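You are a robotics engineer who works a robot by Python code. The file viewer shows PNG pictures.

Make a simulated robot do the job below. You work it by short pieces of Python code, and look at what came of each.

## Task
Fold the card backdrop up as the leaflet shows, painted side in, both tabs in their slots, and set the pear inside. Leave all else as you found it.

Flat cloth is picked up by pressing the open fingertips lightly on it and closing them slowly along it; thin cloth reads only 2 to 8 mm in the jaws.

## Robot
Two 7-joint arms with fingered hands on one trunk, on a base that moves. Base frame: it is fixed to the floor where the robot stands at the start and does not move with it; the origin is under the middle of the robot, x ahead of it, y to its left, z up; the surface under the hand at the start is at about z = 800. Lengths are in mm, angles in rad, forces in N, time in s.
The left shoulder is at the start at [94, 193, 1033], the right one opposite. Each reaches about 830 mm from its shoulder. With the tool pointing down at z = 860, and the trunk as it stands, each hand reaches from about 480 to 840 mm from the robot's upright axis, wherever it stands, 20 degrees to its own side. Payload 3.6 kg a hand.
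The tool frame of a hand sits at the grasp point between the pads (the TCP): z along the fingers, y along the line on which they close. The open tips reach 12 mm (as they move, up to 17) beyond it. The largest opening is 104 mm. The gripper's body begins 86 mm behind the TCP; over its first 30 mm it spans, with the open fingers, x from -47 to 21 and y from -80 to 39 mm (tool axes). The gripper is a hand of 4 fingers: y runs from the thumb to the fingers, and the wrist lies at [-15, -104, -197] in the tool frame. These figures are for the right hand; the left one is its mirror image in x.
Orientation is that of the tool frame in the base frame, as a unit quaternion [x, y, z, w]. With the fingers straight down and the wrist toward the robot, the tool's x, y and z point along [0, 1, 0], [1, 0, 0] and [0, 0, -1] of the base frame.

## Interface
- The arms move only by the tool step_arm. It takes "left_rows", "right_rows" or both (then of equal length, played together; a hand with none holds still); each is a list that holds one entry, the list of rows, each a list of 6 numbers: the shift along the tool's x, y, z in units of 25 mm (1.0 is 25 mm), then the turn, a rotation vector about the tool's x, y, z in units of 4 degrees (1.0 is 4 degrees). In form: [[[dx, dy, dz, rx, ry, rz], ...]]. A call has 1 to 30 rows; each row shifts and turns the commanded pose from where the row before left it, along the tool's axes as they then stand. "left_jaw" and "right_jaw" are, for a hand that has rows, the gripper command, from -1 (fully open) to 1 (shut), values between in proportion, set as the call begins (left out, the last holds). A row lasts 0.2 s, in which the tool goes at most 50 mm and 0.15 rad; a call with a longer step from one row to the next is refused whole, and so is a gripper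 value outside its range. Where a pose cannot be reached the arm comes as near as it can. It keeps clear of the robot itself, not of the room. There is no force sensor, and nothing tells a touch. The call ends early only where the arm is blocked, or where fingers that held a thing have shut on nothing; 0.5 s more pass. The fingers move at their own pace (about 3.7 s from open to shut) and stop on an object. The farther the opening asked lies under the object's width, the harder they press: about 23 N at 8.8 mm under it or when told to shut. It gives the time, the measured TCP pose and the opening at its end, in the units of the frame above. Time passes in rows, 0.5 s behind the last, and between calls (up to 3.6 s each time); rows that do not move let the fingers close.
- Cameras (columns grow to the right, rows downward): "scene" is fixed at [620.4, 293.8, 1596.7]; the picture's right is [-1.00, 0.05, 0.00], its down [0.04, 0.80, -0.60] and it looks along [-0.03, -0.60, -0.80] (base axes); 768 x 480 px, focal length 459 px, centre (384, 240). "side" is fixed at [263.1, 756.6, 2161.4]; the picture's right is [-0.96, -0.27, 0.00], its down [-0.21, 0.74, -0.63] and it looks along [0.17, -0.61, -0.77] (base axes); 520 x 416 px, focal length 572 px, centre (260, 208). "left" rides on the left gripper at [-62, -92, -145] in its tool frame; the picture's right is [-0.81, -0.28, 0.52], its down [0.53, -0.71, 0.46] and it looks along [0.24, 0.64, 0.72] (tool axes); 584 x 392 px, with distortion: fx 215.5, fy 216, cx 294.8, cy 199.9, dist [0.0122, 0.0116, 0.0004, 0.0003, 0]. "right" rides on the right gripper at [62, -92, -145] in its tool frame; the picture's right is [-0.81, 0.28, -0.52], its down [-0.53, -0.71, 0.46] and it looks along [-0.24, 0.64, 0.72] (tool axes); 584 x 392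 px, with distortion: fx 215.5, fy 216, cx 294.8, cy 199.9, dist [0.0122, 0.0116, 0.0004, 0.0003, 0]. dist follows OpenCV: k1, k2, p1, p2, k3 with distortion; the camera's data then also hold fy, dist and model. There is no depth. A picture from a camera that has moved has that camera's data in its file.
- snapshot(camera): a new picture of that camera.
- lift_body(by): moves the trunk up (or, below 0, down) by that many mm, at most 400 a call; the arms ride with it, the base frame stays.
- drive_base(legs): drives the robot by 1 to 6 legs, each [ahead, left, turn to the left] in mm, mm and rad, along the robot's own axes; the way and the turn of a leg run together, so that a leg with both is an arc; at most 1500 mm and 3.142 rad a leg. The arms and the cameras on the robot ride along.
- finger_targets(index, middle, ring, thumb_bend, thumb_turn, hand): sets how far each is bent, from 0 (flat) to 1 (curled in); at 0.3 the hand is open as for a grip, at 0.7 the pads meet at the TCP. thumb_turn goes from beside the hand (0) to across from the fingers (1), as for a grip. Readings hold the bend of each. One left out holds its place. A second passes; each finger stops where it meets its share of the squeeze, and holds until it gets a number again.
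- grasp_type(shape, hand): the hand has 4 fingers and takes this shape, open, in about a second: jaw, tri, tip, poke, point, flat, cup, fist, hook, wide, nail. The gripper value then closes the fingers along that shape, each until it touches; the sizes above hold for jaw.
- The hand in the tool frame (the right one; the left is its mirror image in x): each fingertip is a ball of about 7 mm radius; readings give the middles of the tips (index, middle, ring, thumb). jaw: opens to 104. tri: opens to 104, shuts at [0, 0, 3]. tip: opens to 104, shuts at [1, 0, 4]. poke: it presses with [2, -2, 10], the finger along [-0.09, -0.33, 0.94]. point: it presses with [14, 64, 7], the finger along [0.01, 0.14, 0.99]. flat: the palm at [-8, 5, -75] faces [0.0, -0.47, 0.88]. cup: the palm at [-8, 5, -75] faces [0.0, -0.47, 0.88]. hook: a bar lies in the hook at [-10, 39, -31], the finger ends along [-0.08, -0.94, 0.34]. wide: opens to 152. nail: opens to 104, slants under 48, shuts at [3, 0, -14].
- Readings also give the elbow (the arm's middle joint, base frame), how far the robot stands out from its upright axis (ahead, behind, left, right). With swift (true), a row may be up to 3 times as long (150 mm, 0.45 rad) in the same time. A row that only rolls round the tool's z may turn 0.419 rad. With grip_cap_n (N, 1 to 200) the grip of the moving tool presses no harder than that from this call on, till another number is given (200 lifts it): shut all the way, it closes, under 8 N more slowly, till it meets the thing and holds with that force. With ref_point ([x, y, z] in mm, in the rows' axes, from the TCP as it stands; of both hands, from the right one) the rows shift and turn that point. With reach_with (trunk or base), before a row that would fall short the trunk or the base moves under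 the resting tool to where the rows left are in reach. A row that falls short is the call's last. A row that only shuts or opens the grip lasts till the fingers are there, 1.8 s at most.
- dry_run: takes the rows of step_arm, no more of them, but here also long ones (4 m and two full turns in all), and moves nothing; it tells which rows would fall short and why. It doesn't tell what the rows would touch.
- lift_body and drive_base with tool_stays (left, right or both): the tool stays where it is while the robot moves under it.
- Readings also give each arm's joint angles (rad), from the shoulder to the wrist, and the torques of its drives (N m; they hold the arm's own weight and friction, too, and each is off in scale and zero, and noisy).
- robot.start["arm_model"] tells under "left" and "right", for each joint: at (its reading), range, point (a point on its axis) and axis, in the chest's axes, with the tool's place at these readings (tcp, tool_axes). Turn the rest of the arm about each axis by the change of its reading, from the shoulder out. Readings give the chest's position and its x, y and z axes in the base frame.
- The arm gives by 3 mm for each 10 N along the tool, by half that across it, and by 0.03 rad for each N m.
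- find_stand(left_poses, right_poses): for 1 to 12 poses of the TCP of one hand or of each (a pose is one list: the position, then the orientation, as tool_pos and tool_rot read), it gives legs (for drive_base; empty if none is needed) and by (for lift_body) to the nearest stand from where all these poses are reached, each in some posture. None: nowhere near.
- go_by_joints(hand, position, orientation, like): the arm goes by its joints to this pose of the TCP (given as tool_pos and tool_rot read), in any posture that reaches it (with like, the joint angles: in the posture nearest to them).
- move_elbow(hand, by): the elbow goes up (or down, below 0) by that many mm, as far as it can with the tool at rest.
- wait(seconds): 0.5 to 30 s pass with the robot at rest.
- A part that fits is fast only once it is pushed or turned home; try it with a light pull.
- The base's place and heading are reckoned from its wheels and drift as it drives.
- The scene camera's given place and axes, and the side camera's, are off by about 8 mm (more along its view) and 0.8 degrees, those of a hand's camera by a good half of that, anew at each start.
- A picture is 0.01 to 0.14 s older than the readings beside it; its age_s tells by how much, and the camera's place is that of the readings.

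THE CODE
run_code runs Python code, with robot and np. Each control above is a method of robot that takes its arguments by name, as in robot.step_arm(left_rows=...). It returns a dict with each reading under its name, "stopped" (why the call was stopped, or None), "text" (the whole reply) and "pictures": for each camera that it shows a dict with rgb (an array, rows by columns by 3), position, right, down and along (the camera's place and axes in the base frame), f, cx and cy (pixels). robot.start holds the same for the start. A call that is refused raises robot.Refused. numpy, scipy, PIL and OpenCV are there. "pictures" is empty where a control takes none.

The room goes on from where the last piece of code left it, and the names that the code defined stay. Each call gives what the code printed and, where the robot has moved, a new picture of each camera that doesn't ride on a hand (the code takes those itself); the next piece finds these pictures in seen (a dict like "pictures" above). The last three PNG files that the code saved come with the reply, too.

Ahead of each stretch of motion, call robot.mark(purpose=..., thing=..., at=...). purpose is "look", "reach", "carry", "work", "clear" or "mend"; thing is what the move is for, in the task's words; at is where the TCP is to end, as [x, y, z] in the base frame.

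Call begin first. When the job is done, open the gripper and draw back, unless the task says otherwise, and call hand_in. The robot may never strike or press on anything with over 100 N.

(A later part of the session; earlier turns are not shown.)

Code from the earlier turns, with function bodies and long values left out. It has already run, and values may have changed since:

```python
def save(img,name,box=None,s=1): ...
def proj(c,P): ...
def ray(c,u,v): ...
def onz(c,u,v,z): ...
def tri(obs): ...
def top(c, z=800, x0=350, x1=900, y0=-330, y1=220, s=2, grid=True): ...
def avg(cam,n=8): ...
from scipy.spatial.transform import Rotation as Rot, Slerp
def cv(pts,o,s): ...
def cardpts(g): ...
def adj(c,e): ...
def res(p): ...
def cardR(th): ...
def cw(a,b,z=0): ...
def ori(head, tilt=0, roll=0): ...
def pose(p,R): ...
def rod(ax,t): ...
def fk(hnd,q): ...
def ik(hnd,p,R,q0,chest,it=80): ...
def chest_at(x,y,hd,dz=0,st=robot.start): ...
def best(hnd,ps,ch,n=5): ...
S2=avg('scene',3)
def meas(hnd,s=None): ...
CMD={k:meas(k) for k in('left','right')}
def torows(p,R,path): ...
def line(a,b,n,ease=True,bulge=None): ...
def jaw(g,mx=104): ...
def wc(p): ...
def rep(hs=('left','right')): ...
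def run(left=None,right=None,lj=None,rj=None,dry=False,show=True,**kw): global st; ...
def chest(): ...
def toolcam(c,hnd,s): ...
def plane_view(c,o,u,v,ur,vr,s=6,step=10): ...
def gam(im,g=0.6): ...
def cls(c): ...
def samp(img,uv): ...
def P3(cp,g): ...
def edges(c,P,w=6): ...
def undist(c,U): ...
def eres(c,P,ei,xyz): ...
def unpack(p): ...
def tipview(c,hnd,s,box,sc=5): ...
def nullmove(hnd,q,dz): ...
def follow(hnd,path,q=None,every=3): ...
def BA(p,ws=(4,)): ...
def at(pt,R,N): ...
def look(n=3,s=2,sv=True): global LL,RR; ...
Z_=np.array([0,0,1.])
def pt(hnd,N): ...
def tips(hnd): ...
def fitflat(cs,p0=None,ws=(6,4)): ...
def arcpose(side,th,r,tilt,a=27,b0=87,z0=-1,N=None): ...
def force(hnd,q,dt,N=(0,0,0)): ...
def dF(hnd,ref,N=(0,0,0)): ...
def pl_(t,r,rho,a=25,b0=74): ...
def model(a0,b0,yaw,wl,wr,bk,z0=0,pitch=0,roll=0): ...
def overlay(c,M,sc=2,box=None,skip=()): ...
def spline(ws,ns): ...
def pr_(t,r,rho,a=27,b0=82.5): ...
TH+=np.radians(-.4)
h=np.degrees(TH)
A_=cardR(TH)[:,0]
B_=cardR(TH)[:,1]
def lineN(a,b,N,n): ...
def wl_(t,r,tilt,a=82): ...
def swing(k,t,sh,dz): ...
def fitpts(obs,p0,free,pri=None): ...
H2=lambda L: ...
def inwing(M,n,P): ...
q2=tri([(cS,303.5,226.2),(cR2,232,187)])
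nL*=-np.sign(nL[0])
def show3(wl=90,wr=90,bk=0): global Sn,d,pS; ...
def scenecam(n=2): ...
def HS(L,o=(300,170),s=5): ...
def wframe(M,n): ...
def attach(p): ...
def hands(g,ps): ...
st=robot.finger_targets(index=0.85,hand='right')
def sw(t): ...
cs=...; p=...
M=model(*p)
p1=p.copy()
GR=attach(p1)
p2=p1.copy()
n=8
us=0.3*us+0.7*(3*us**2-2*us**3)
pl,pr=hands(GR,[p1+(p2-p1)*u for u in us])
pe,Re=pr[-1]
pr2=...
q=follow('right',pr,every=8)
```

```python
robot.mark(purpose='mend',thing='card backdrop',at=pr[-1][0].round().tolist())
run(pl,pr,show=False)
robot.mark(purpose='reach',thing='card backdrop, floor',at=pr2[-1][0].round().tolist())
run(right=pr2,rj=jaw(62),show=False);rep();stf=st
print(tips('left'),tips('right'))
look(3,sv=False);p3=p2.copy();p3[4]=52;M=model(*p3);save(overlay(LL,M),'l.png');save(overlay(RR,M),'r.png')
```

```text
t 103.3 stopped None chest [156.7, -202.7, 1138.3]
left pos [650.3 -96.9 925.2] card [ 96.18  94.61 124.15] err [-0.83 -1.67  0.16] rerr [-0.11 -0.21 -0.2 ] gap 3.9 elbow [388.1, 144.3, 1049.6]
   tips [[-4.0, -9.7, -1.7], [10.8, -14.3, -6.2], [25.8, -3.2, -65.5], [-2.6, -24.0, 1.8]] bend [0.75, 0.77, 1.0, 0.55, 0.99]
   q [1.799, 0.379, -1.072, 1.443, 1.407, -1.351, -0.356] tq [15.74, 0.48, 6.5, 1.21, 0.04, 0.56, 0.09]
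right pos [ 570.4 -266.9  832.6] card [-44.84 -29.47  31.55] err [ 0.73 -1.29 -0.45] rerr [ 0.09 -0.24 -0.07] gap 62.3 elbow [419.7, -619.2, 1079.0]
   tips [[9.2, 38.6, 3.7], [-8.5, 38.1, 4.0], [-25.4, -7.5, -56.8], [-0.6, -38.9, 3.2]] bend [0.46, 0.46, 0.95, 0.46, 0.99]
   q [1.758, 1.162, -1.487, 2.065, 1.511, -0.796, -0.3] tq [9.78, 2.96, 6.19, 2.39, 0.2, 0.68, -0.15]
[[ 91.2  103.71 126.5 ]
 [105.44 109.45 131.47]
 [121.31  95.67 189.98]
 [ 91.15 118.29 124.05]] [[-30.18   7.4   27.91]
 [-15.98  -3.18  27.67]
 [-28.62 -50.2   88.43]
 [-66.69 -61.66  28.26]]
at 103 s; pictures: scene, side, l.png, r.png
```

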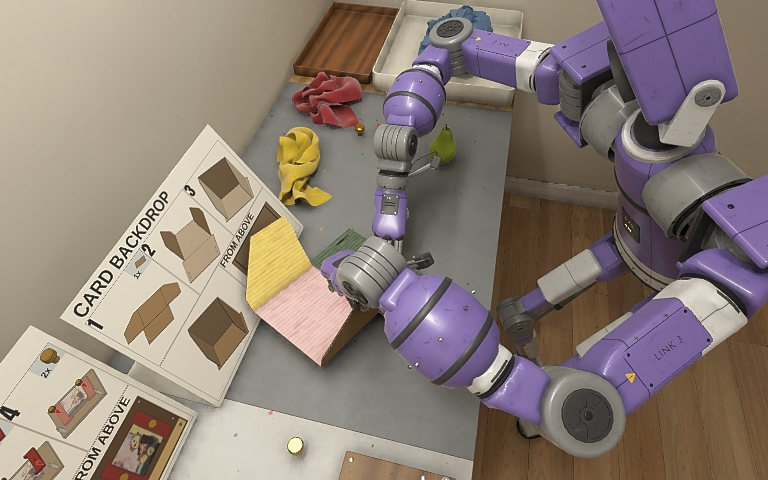

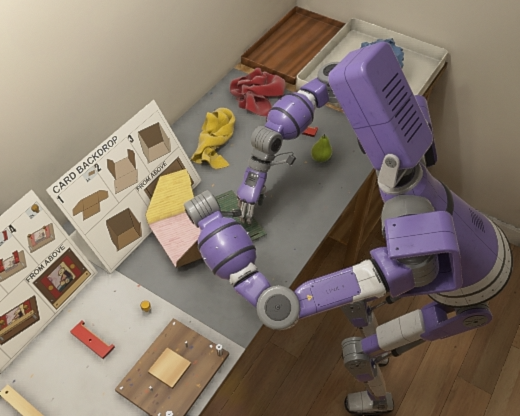

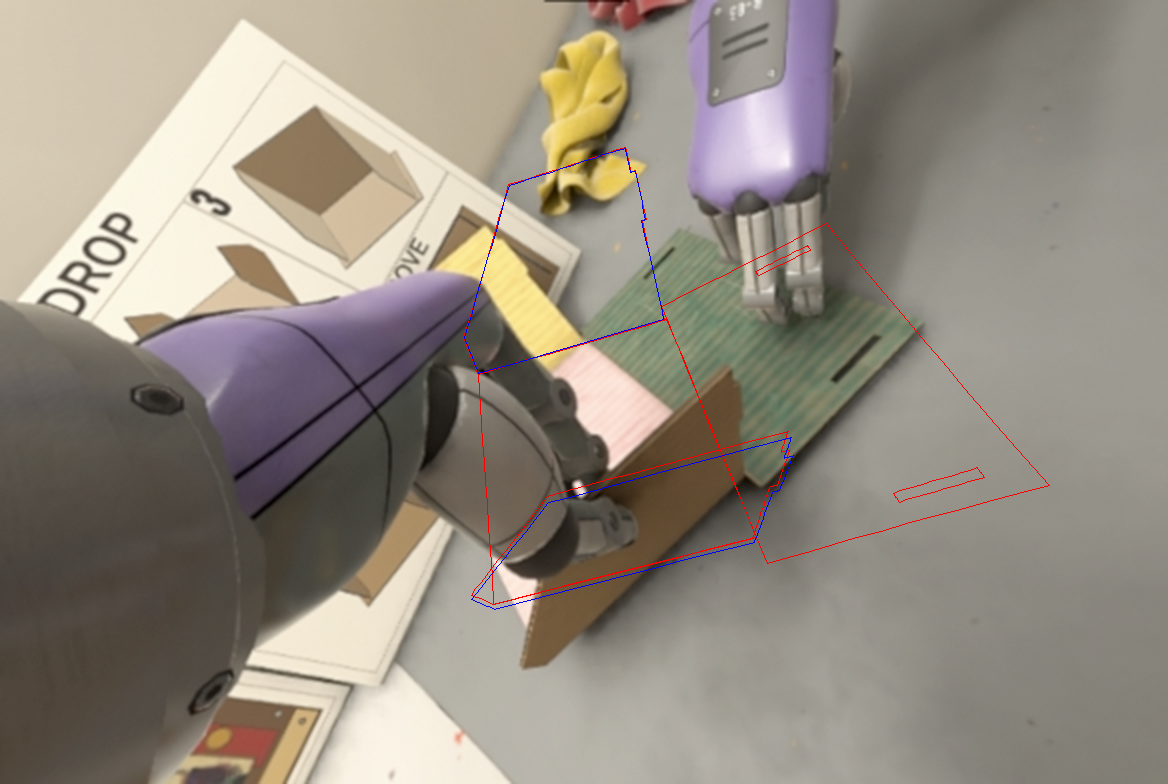

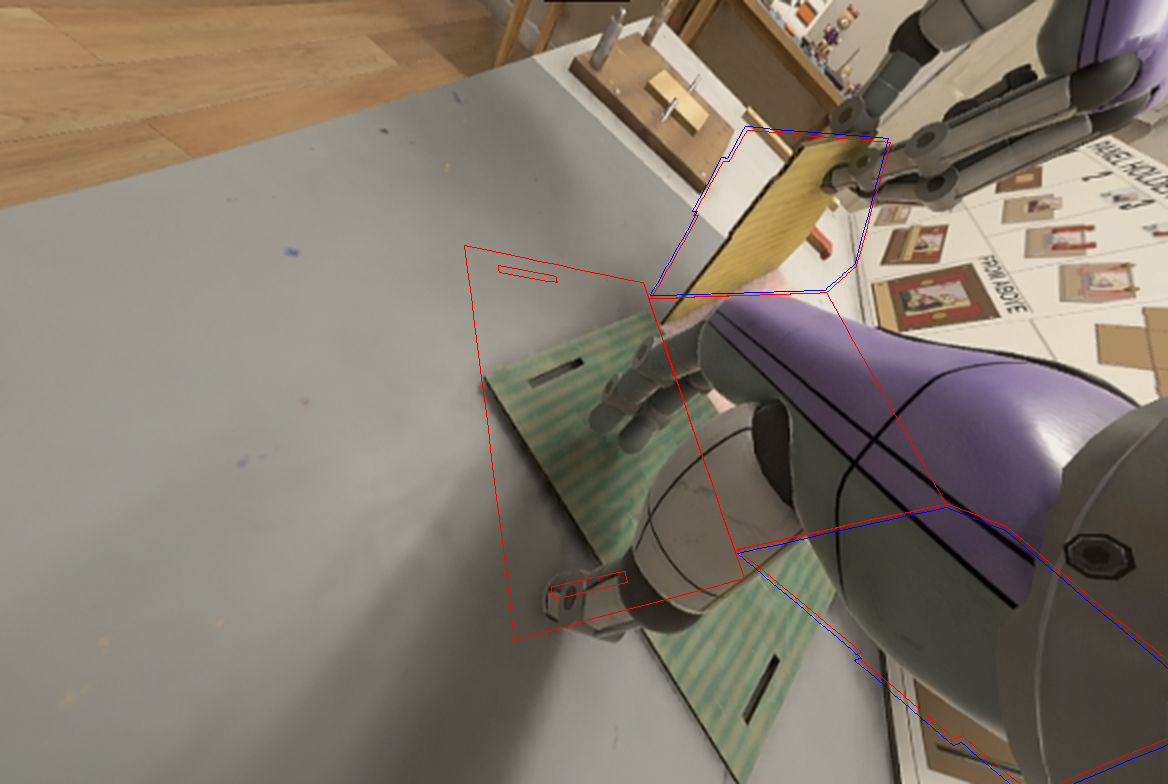

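```python
Sn=scenecam(3)
p,cs=fitpts([(LL,H2([('Ri',5,487,227),('Lo',5,732,370),('floor',2,683,227),('floor',1,923,324),('floor',0,765,486),('back',3,582,343),('Lo',8,548,665),('Lo',7,523,668)])),
 (RR,H2([('Li',5,803,146),('floor',1,485,377),('floor',0,650,312),('back',0,667,325)])),
 (Sn,[('Ri',5,(285,217)),('Ri',6,(250,235)),('Ri',7,(246,300.5)),('back',2,(254.5,311)),('back',1,(321,364)),('floor',2,(350,228))])],[70,0,30,90,40,10,5,0,0],list(range(9)))
M=model(*p);save(overlay(cs[0],M,3,(180,60,560,350)),'l.png');save(overlay(cs[1],M),'r.png')
save(np.hstack([overlay(cs[2],M,4,(190,190,400,420)),overlay(S2,{},4,(190,190,400,420))]),'a.png')
print([inwing(M,'L',cw(*t)) for t in tips('left')[[0,1,3]]])
print([wc(x) for x in M['floor']],[wc(x) for x in M['back']]);print(np.array([(x-q2[0])@nL for x in M['Ro']]))
o,R=wframe(M,'L');print((meas('left')[1].inv()*R).as_matrix())
```

```text
[87.62 -0.38 24.61 82.09 50.65  5.54  7.94 -3.79  1.49] cost 23.4 [ 0.09  0.19 -0.35 -0.09  0.01  0.11 -0.09  0.7  -0.24 -0.1  -0.11  0.02 -0.11  0.32 -0.29 -0.15 -0.09  0.04]
[array([ 64.82, 107.04,   7.12]), array([ 80.76, 109.38,   8.03]), array([ 70.31, 105.16,  -6.48])]
[array([44.61, 93.51, 10.62]), array([-74.32,  39.28,   1.97]), array([  11.68, -148.49,   -3.39]), array([130.62, -94.26,   5.26])] [array([50.77, 80.06, 10.24]), array([195.49, 145.6 ,  36.34]), array([269.18, -15.27,  31.75]), array([124.46, -80.81,   5.65])]
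[51.53 43.28 44.13 40.52 39.66 37.93 15.29  6.72 10.15]
[[ 0.94 -0.18  0.3 ]
 [-0.32 -0.12  0.94]
 [-0.13 -0.98 -0.17]]
at 103 s; pictures: l.png, r.png, a.png
```

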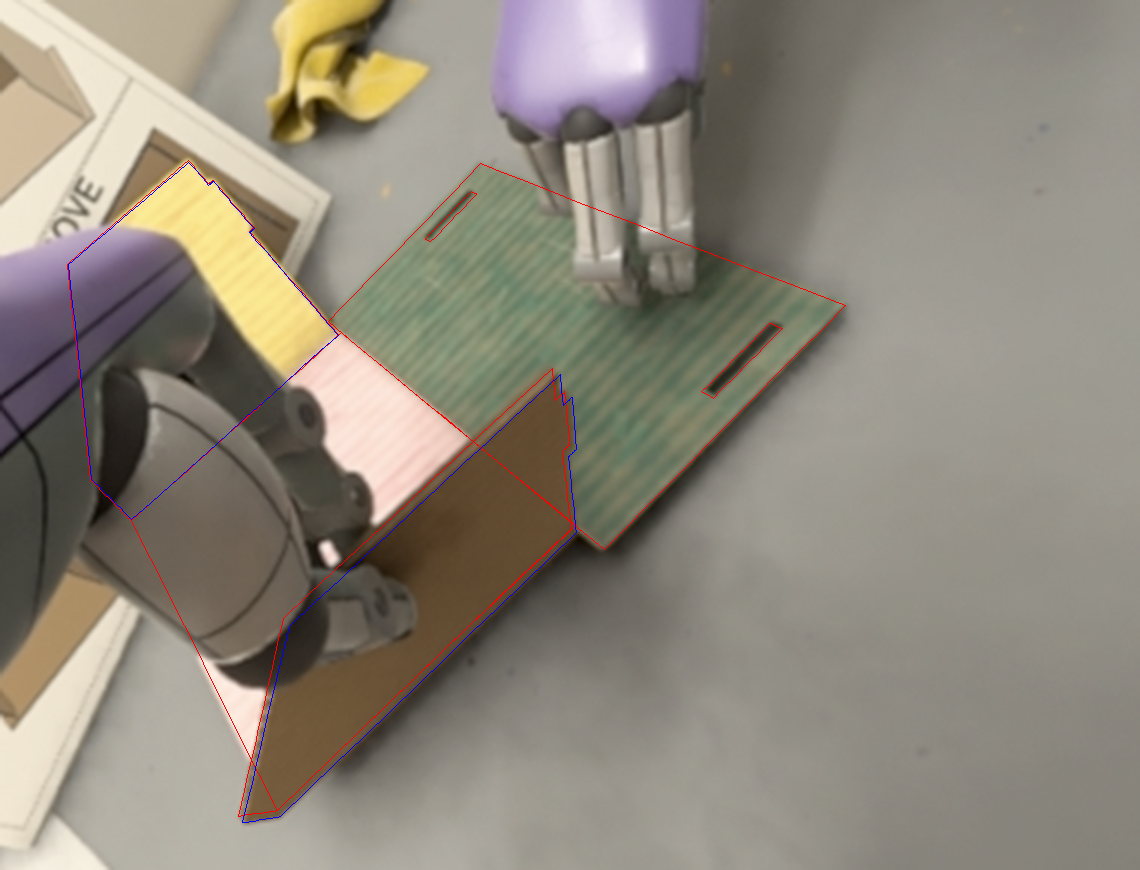

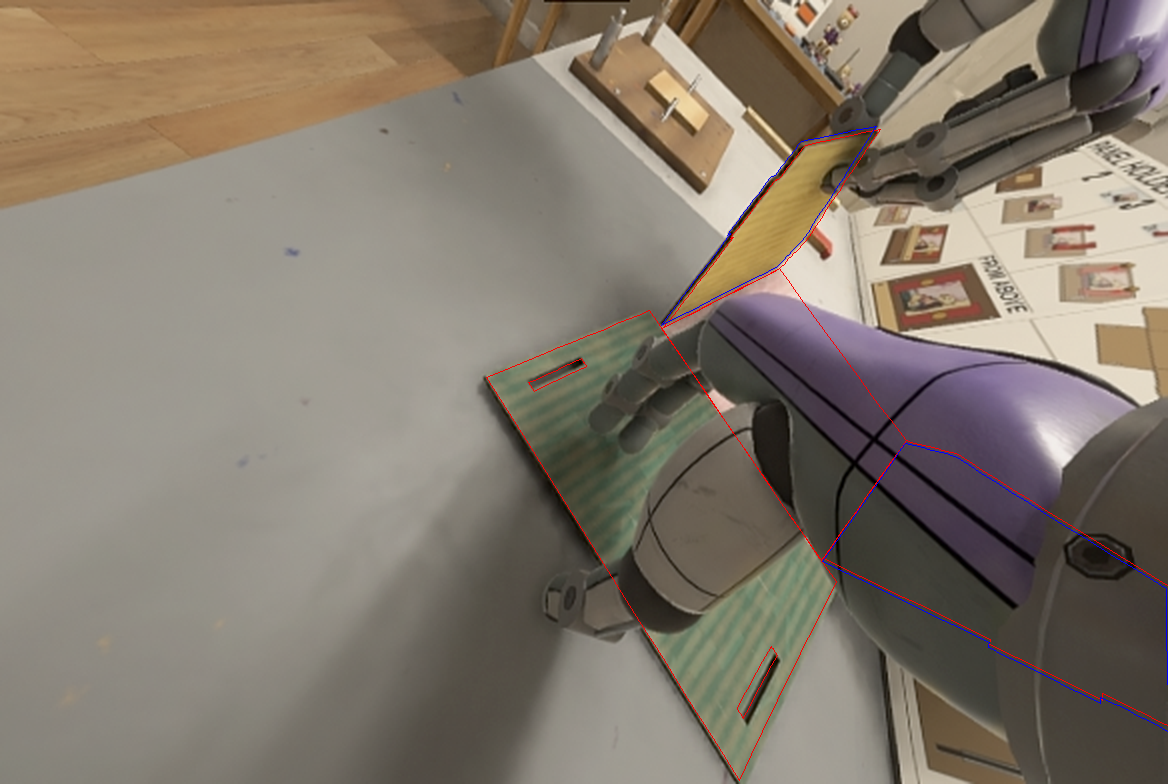

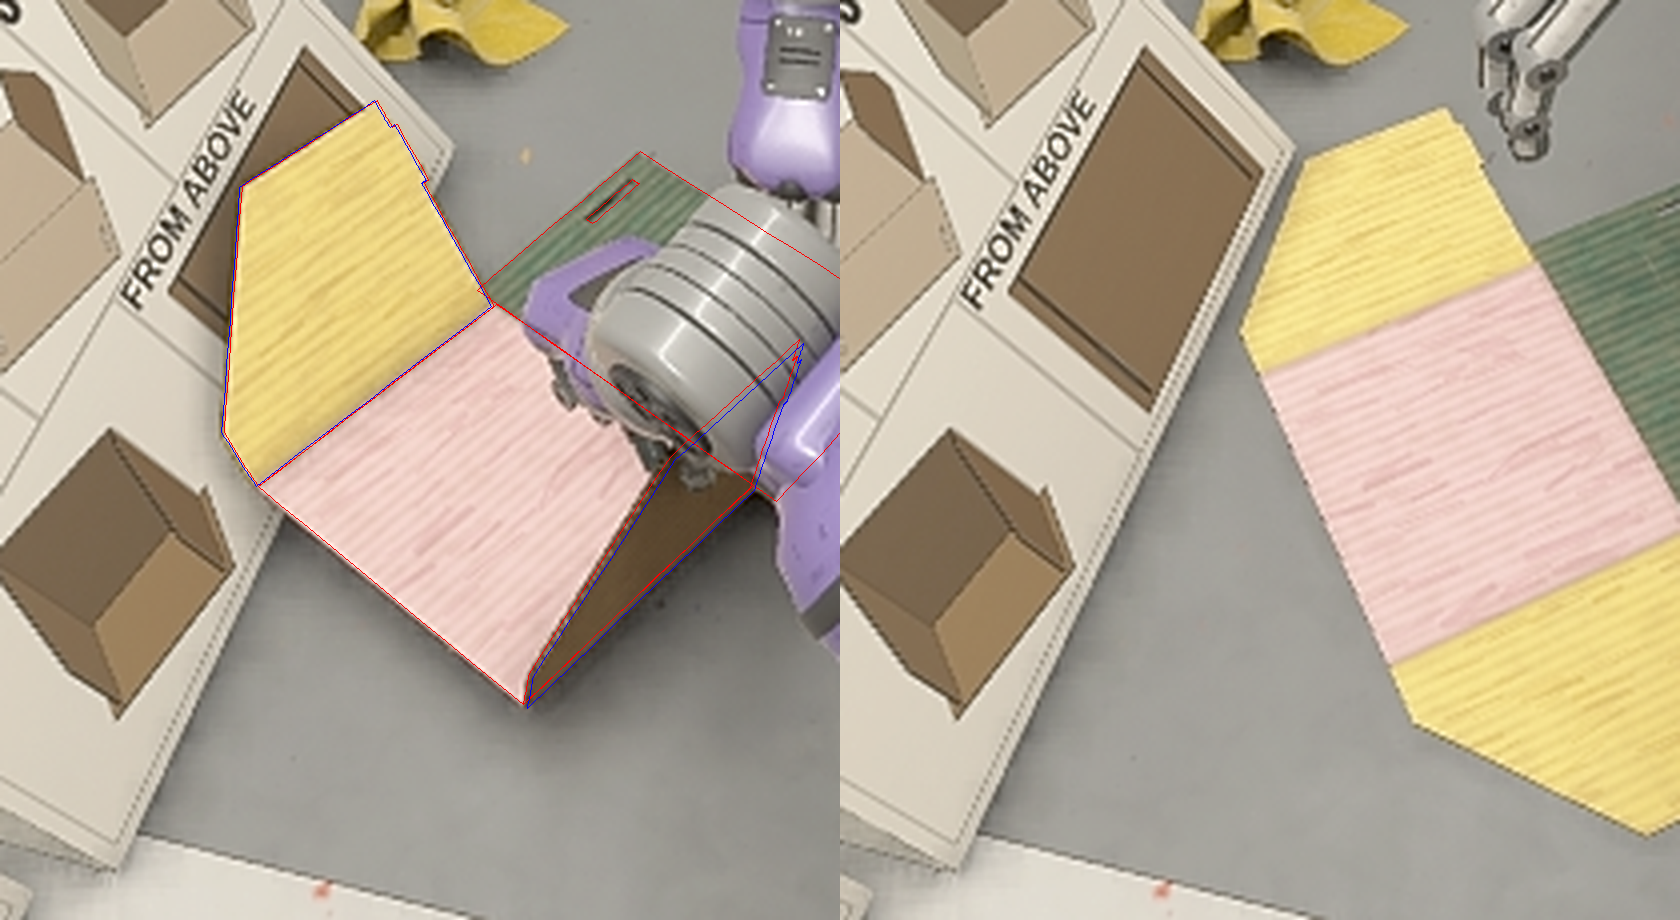

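```python
p1=p.copy();GR=attach(p1);p2=np.array([50,27,-2,84,50.6,9.3,0.5,0,0])
n=8;us=np.arange(1,n+1)/n;us=0.3*us+0.7*(3*us**2-2*us**3)
ps=[p1+(p2-p1)*np.r_[[u]*3,[u**3]*6] for u in us]
pl,_=hands(GR,ps);follow('left',pl,every=4)
print([round(min((model(*x)['Ro']-q2[0])@nL)) for x in ps])
robot.mark(purpose='mend',thing='card backdrop',at=pl[-1][0].round().tolist())
run(pl)
look(3,sv=False);M=model(*p2);save(overlay(LL,M),'l.png');save(overlay(RR,M),'r.png')
```

```text
left 3 [ 1.81  0.35 -1.06  1.32  1.53 -1.42 -0.66] 0.0 0.58 elbow [ 393.  138. 1053.] wrist [ 638.    3. 1129.]
left 7 [ 1.83  0.29 -1.06  1.18  1.61 -1.51 -0.95] 0.0 0.5 elbow [ 402.  122. 1056.] wrist [ 659.    6. 1120.]
[7, 7, 9, 11, 13, 15, 17, 19]
t 105.4 stopped None chest [156.8, -202.7, 1138.2]
left pos [651.1 -82.3 916. ] card [102.73 107.69 114.95] err [ 0.72 -0.06  0.76] rerr [-0.1  -0.04 -0.12] gap 3.6 elbow [403.8, 121.0, 1054.1]
   tips [[-5.5, -9.3, -0.7], [11.2, -14.0, -4.9], [25.8, -3.2, -65.5], [-1.9, -23.9, 2.2]] bend [0.75, 0.77, 1.0, 0.55, 1.0]
   q [1.824, 0.288, -1.045, 1.175, 1.597, -1.522, -0.949] tq [15.84, -0.46, 5.84, 1.5, 0.36, 0.15, 0.06]
at 105 s; pictures: scene, side, l.png, r.png
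```

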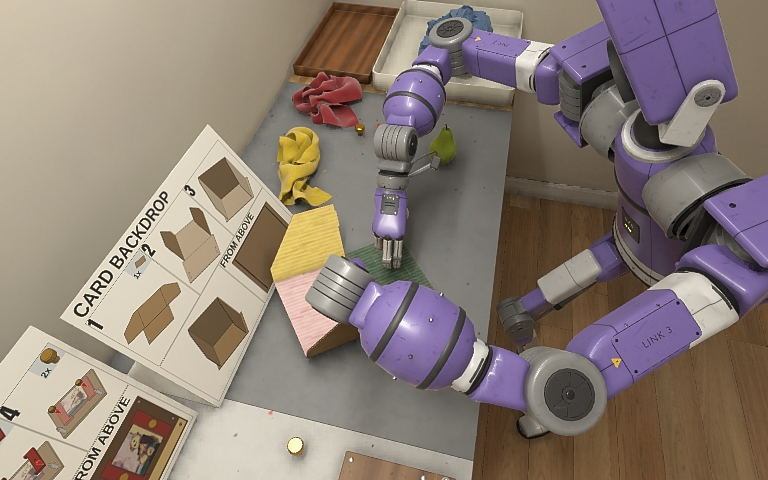

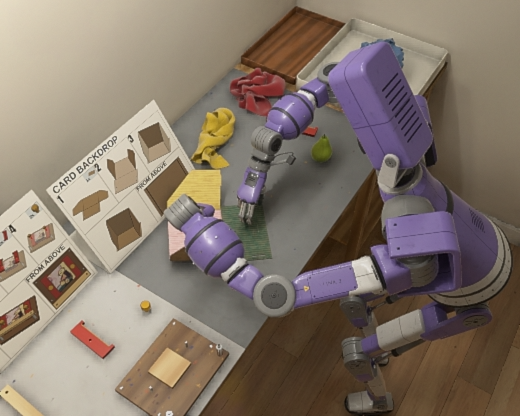

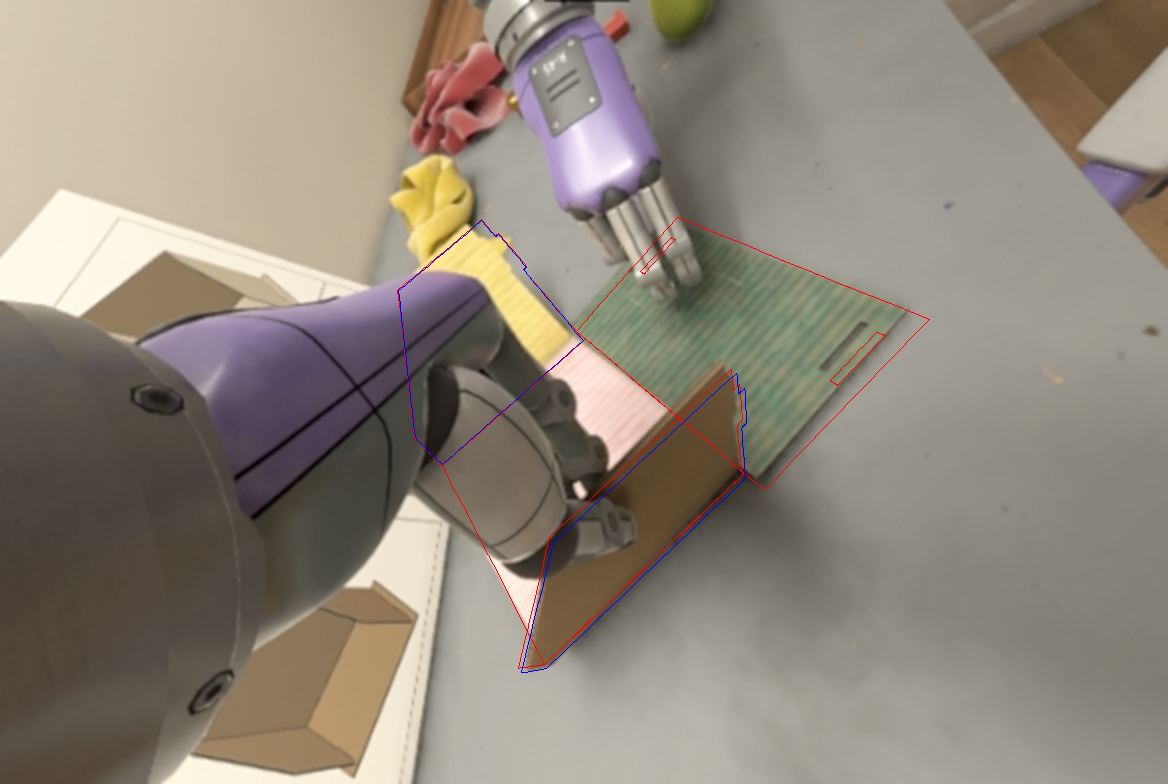

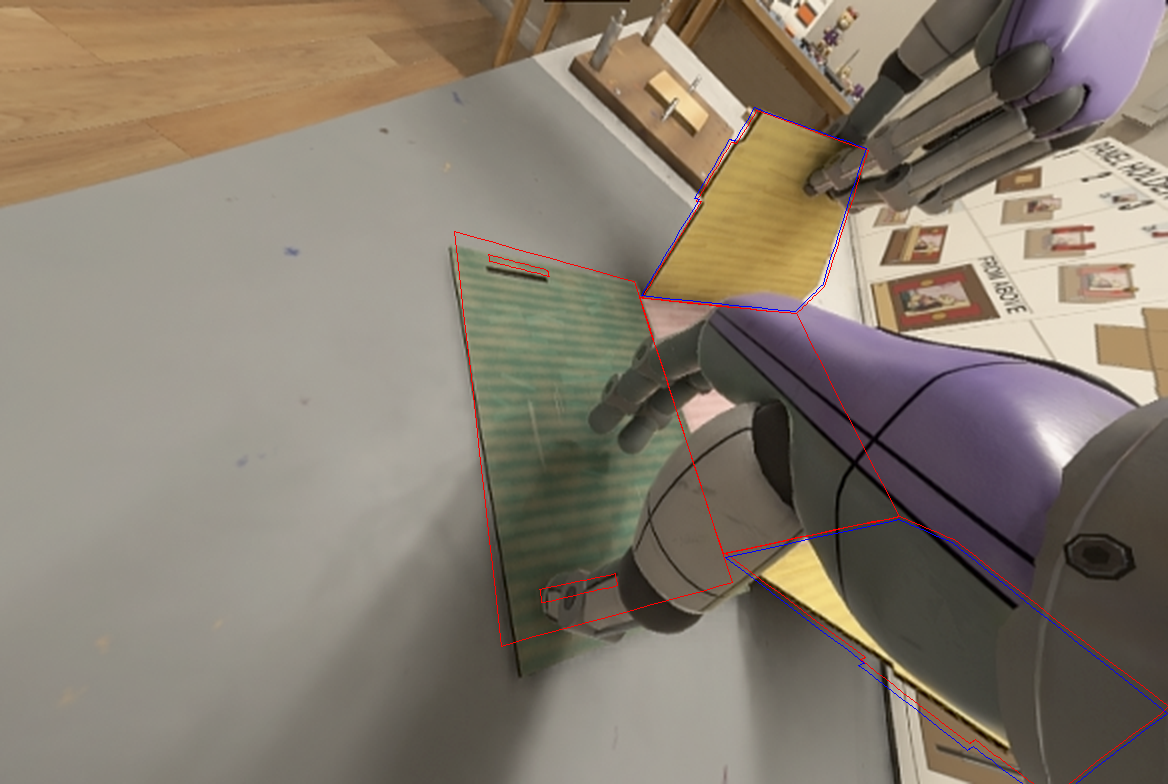

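```python
p,cs=fitpts([(LL,H2([('Ri',5,485,222),('Lo',5,725,368),('floor',1,910,310),('floor',0,757,478),('back',3,577,335)])),
 (RR,H2([('Li',5,759,111),('Li',6,868,150),('floor',1,452,245),('floor',2,521,676),('back',0,643,300)]))],p2,list(range(9)))
def fl(p,a,b,z=0): return cw(*(cardR(np.radians(p[2]))@[a,b,z]+[p[0],p[1],0]))
TR=(fl(p,-93,-46,2.5),ori(h+55))
robot.mark(purpose='work',thing='card backdrop, floor',at=TR[0].round().tolist())
run(right=spline([CMD['right'],(TR[0]+13*Z_,TR[1]),TR],[3,3]))
print(tips('right'),dF('right',stf))
look(3,sv=False);M=model(*p);save(overlay(LL,M),'l.png');save(overlay(RR,M),'r.png')
```

```text
[51.08 18.15 -0.83 82.56 44.49  8.93  0.92  0.05 -0.38] cost 21.9 [-0.14  0.14 -1.07 -0.13 -0.25 -0.24 -0.41  0.98  0.26 -0.26  0.04  0.37]
t 107.1 stopped None chest [155.3, -203.7, 1137.6]
right pos [ 572.7 -262.6  813.4] card [-41.02 -26.45  12.35] err [1.41 0.66 9.85] rerr [ 0.41 -0.5  -0.3 ] gap 60.6 elbow [425.6, -615.2, 1068.9]
   tips [[9.1, 37.3, 4.4], [-8.9, 36.8, 2.3], [-25.4, -7.5, -56.8], [-0.2, -41.1, 3.0]] bend [0.47, 0.47, 0.95, 0.47, 0.99]
   q [1.717, 1.133, -1.494, 2.026, 1.482, -0.759, -0.312] tq [3.22, 2.47, -0.5, -0.07, -0.75, -1.03, -0.4]
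[[-26.85   9.27   8.21]
 [-12.47  -1.55  10.44]
 [-25.24 -47.42  69.26]
 [-64.57 -60.09   8.99]] [  1.84   0.09 -20.34]
at 107 s; pictures: scene, side, l.png, r.png
```

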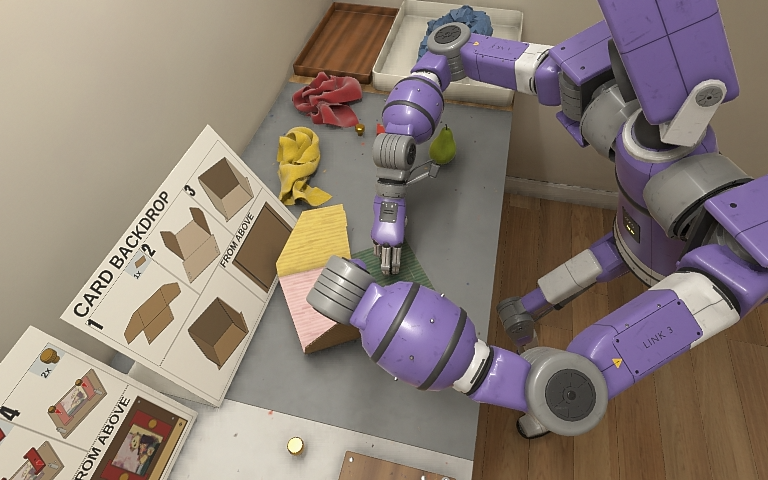

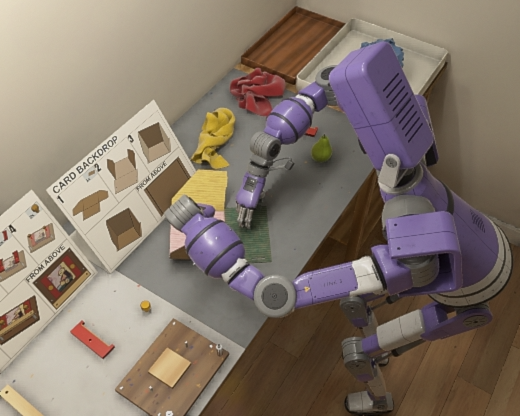

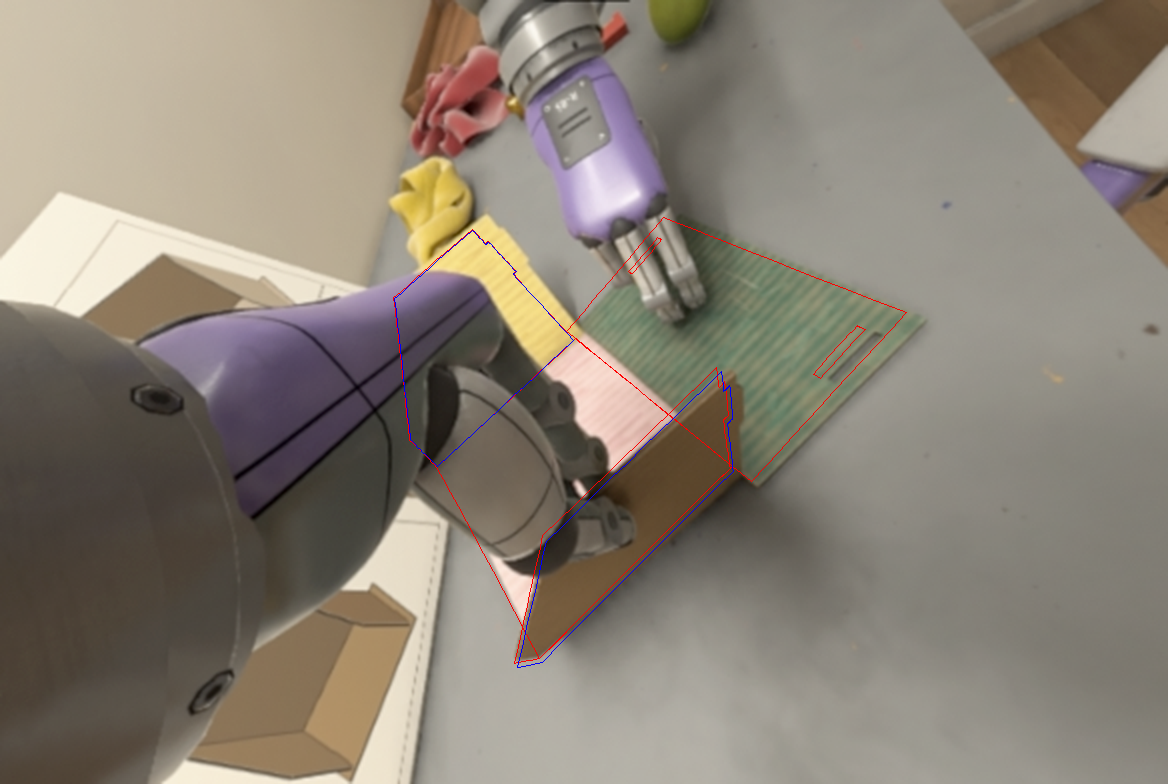

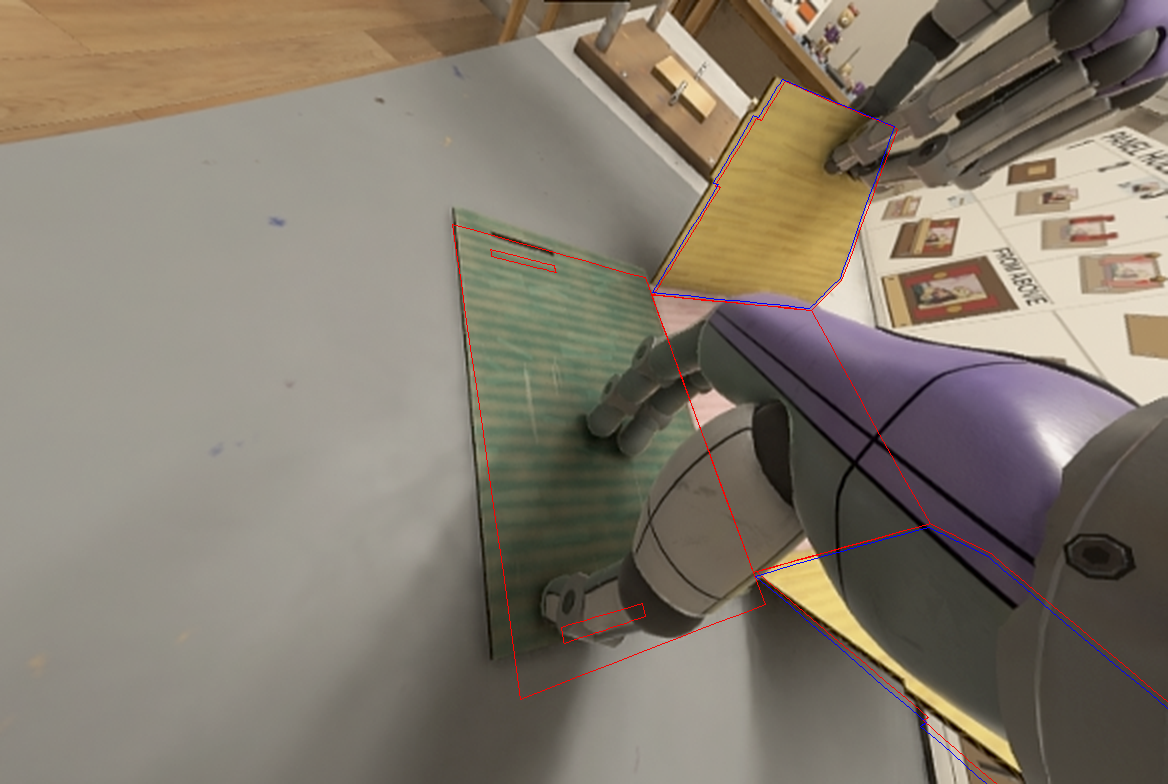

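```python
p,cs=fitpts([(LL,H2([('Ri',5,487,215),('Lo',5,733,372),('floor',1,926,319),('floor',0,760,485),('back',3,580,334),('Lo',8,546,661)])),
 (RR,H2([('Li',5,781,78),('Li',6,893,127),('floor',1,455,207),('floor',2,493,658),('back',0,652,287)]))],p,[0,1,2,3,4,5])
M=model(*p);save(overlay(cs[0],M,3,(180,60,560,350)),'l.png');save(overlay(cs[1],M,3,(180,0,560,350)),'r.png')
print([inwing(M,'L',cw(*t)) for t in tips('left')[[0,1,3]]])
p1=p.copy();GR=attach(p1);GC=np.array([68.,107,0])
def lhand(p,phi,dr=0):
    o,R=wframe(model(*p),'L');Q=Rot.from_euler('z',phi,degrees=True);g=GR['left']
    return (o+R.apply(GC*(1+dr/127)+Q.apply(g[0]-GC)),R*Q*g[1])
n=16;us=np.arange(1,n+1)/n;us=0.5*us+0.5*(3*us**2-2*us**3)
p2=p1.copy();p2[3]=87;p2[5]=82
pl=[lhand(p1+(p2-p1)*u,-36*u,-1.5*min(1,u*6)) for u in us]
print(cardR(TH).T@pl[-1][1].as_matrix(),wc(pl[-1][0]));follow('left',pl,every=4)
# nearest approach of the two hands (knuckle points)
KN=lambda s:np.array([(s*x,y,z) for x in(-12,38) for y,z in((40,-30),(52,-55),(50,-90),(5,-135),(-40,-180))])
PRk=CMD['right'][0]+10*Z_+CMD['right'][1].apply(KN(-1))
print([round(np.min(np.linalg.norm((P+R.apply(KN(1)))[:,None]-PRk,axis=2))) for P,R in pl])
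print([round(np.min(np.linalg.norm(model(*(p1+(p2-p1)*u*1.1))['Ri'][:,None]-PRk,axis=2))) for u in us])
run(pl,dry=True)
```

```text
[47.6  25.25 -3.06 83.74 47.8   9.38  0.92  0.05 -0.38] cost 14.5 [-0.3   1.11 -0.67 -0.12  0.07  0.13 -0.31  0.43 -1.35  0.07  0.01 -0.13]
[array([ 64.44, 106.02,   6.65]), array([ 81.91, 108.11,   8.5 ]), array([ 71.47, 103.81,  -5.61])]
[[ 0.75 -0.21  0.62]
 [-0.35 -0.93  0.11]
 [ 0.56 -0.31 -0.77]] [-42.49 109.64  79.57]
left 3 [ 1.79  0.39 -1.07  1.5   1.5  -1.46 -0.79] 0.0 0.55 elbow [ 385.  146. 1046.] wrist [ 607.  -18. 1133.]
left 7 [ 1.76  0.47 -1.12  1.87  1.3  -1.41 -0.57] 0.0 0.6 elbow [ 367.  168. 1039.] wrist [ 528.  -54. 1131.]
left 11 [ 1.71  0.5  -1.23  2.16  1.   -1.42 -0.36] 0.0 0.36 elbow [ 358.  172. 1025.] wrist [ 453.  -89. 1105.]
left 15 [ 1.66  0.48 -1.34  2.29  0.74 -1.46 -0.24] 0.0 0.22 elbow [ 354.  166. 1007.] wrist [ 407. -111. 1073.]
[103, 100, 97, 93, 85, 77, 70, 64, 60, 58, 54, 47, 42, 40, 39, 39]
[71, 71, 71, 71, 70, 70, 70, 70, 70, 70, 70, 69, 69, 64, 56, 50]
every row is in reach
left fingertips at the last pose, as now bent (base frame): [[510.0, -130.0, 883.0], [521.0, -129.0, 896.0], [502.0, -159.0, 948.0], [513.0, -116.0, 885.0]]
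at 107 s; pictures: scene, side, l.png, r.png
```

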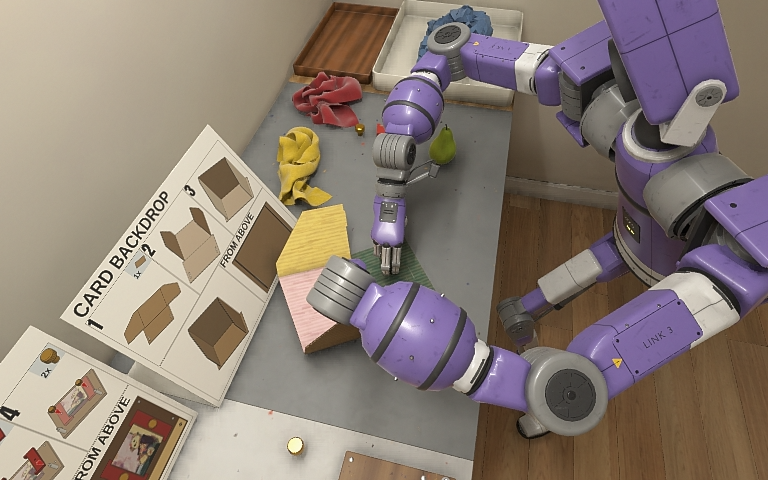

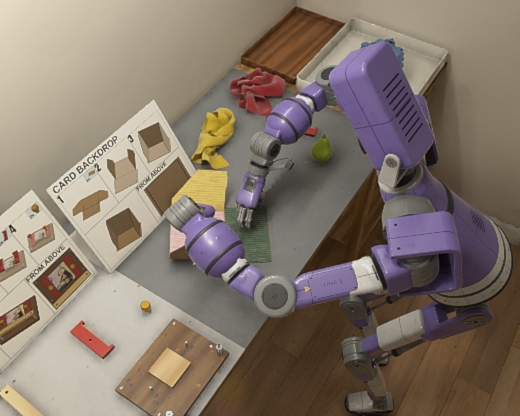

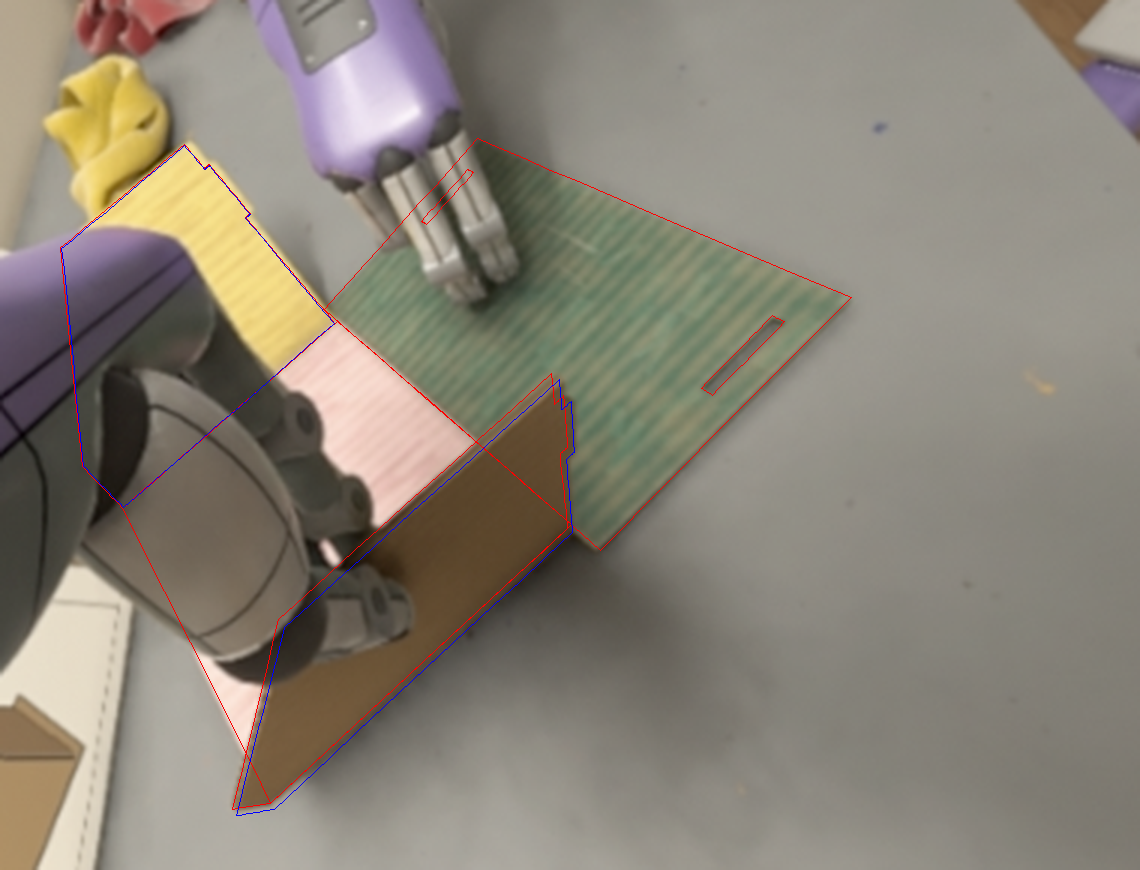

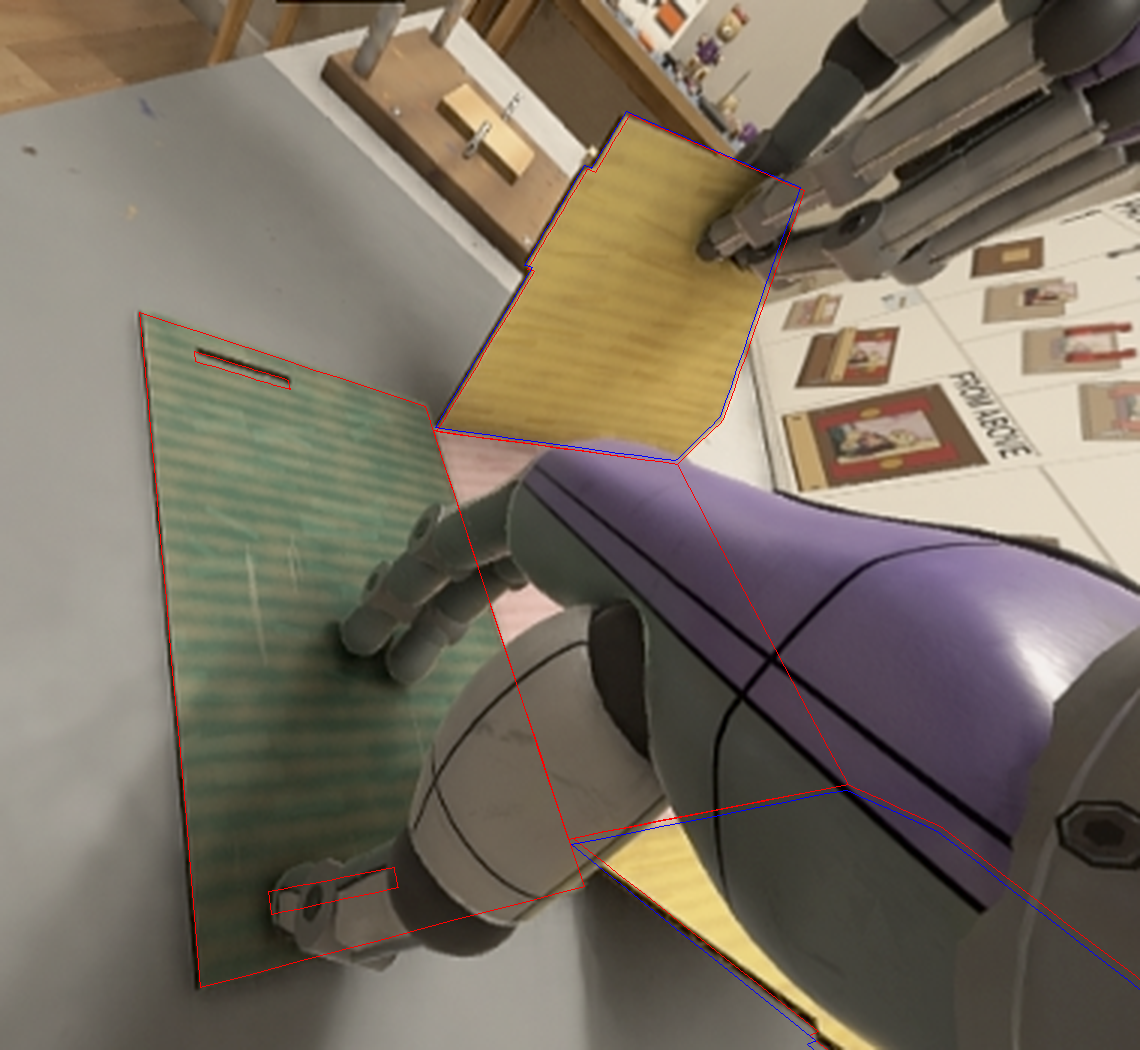

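```python
robot.mark(purpose='work',thing='card backdrop, back',at=pl[-1][0].round().tolist())
run(pl);print(dF('right',stf))
look(3,sv=False);M=model(*p2);save(overlay(LL,M),'l.png');save(overlay(RR,M),'r.png')
```

```text
t 110.8 stopped None chest [155.3, -203.7, 1137.0]
left pos [ 514.3 -139.4  885.3] card [-45.5  109.82  84.25] err [-2.83 -1.04  4.68] rerr [-0.27 -0.24  0.13] gap 2.0 elbow [357.3, 165.7, 1013.9]
   tips [[-5.5, -9.3, -0.7], [11.0, -12.5, -3.3], [25.8, -3.2, -65.5], [0.1, -24.3, 2.5]] bend [0.74, 0.77, 1.0, 0.58, 1.0]
   q [1.682, 0.485, -1.351, 2.304, 0.75, -1.463, -0.216] tq [9.18, 0.18, 4.71, 0.93, 0.02, 0.62, 0.18]
[  1.82   0.12 -21.12]
at 111 s; pictures: scene, side, l.png, r.png
```

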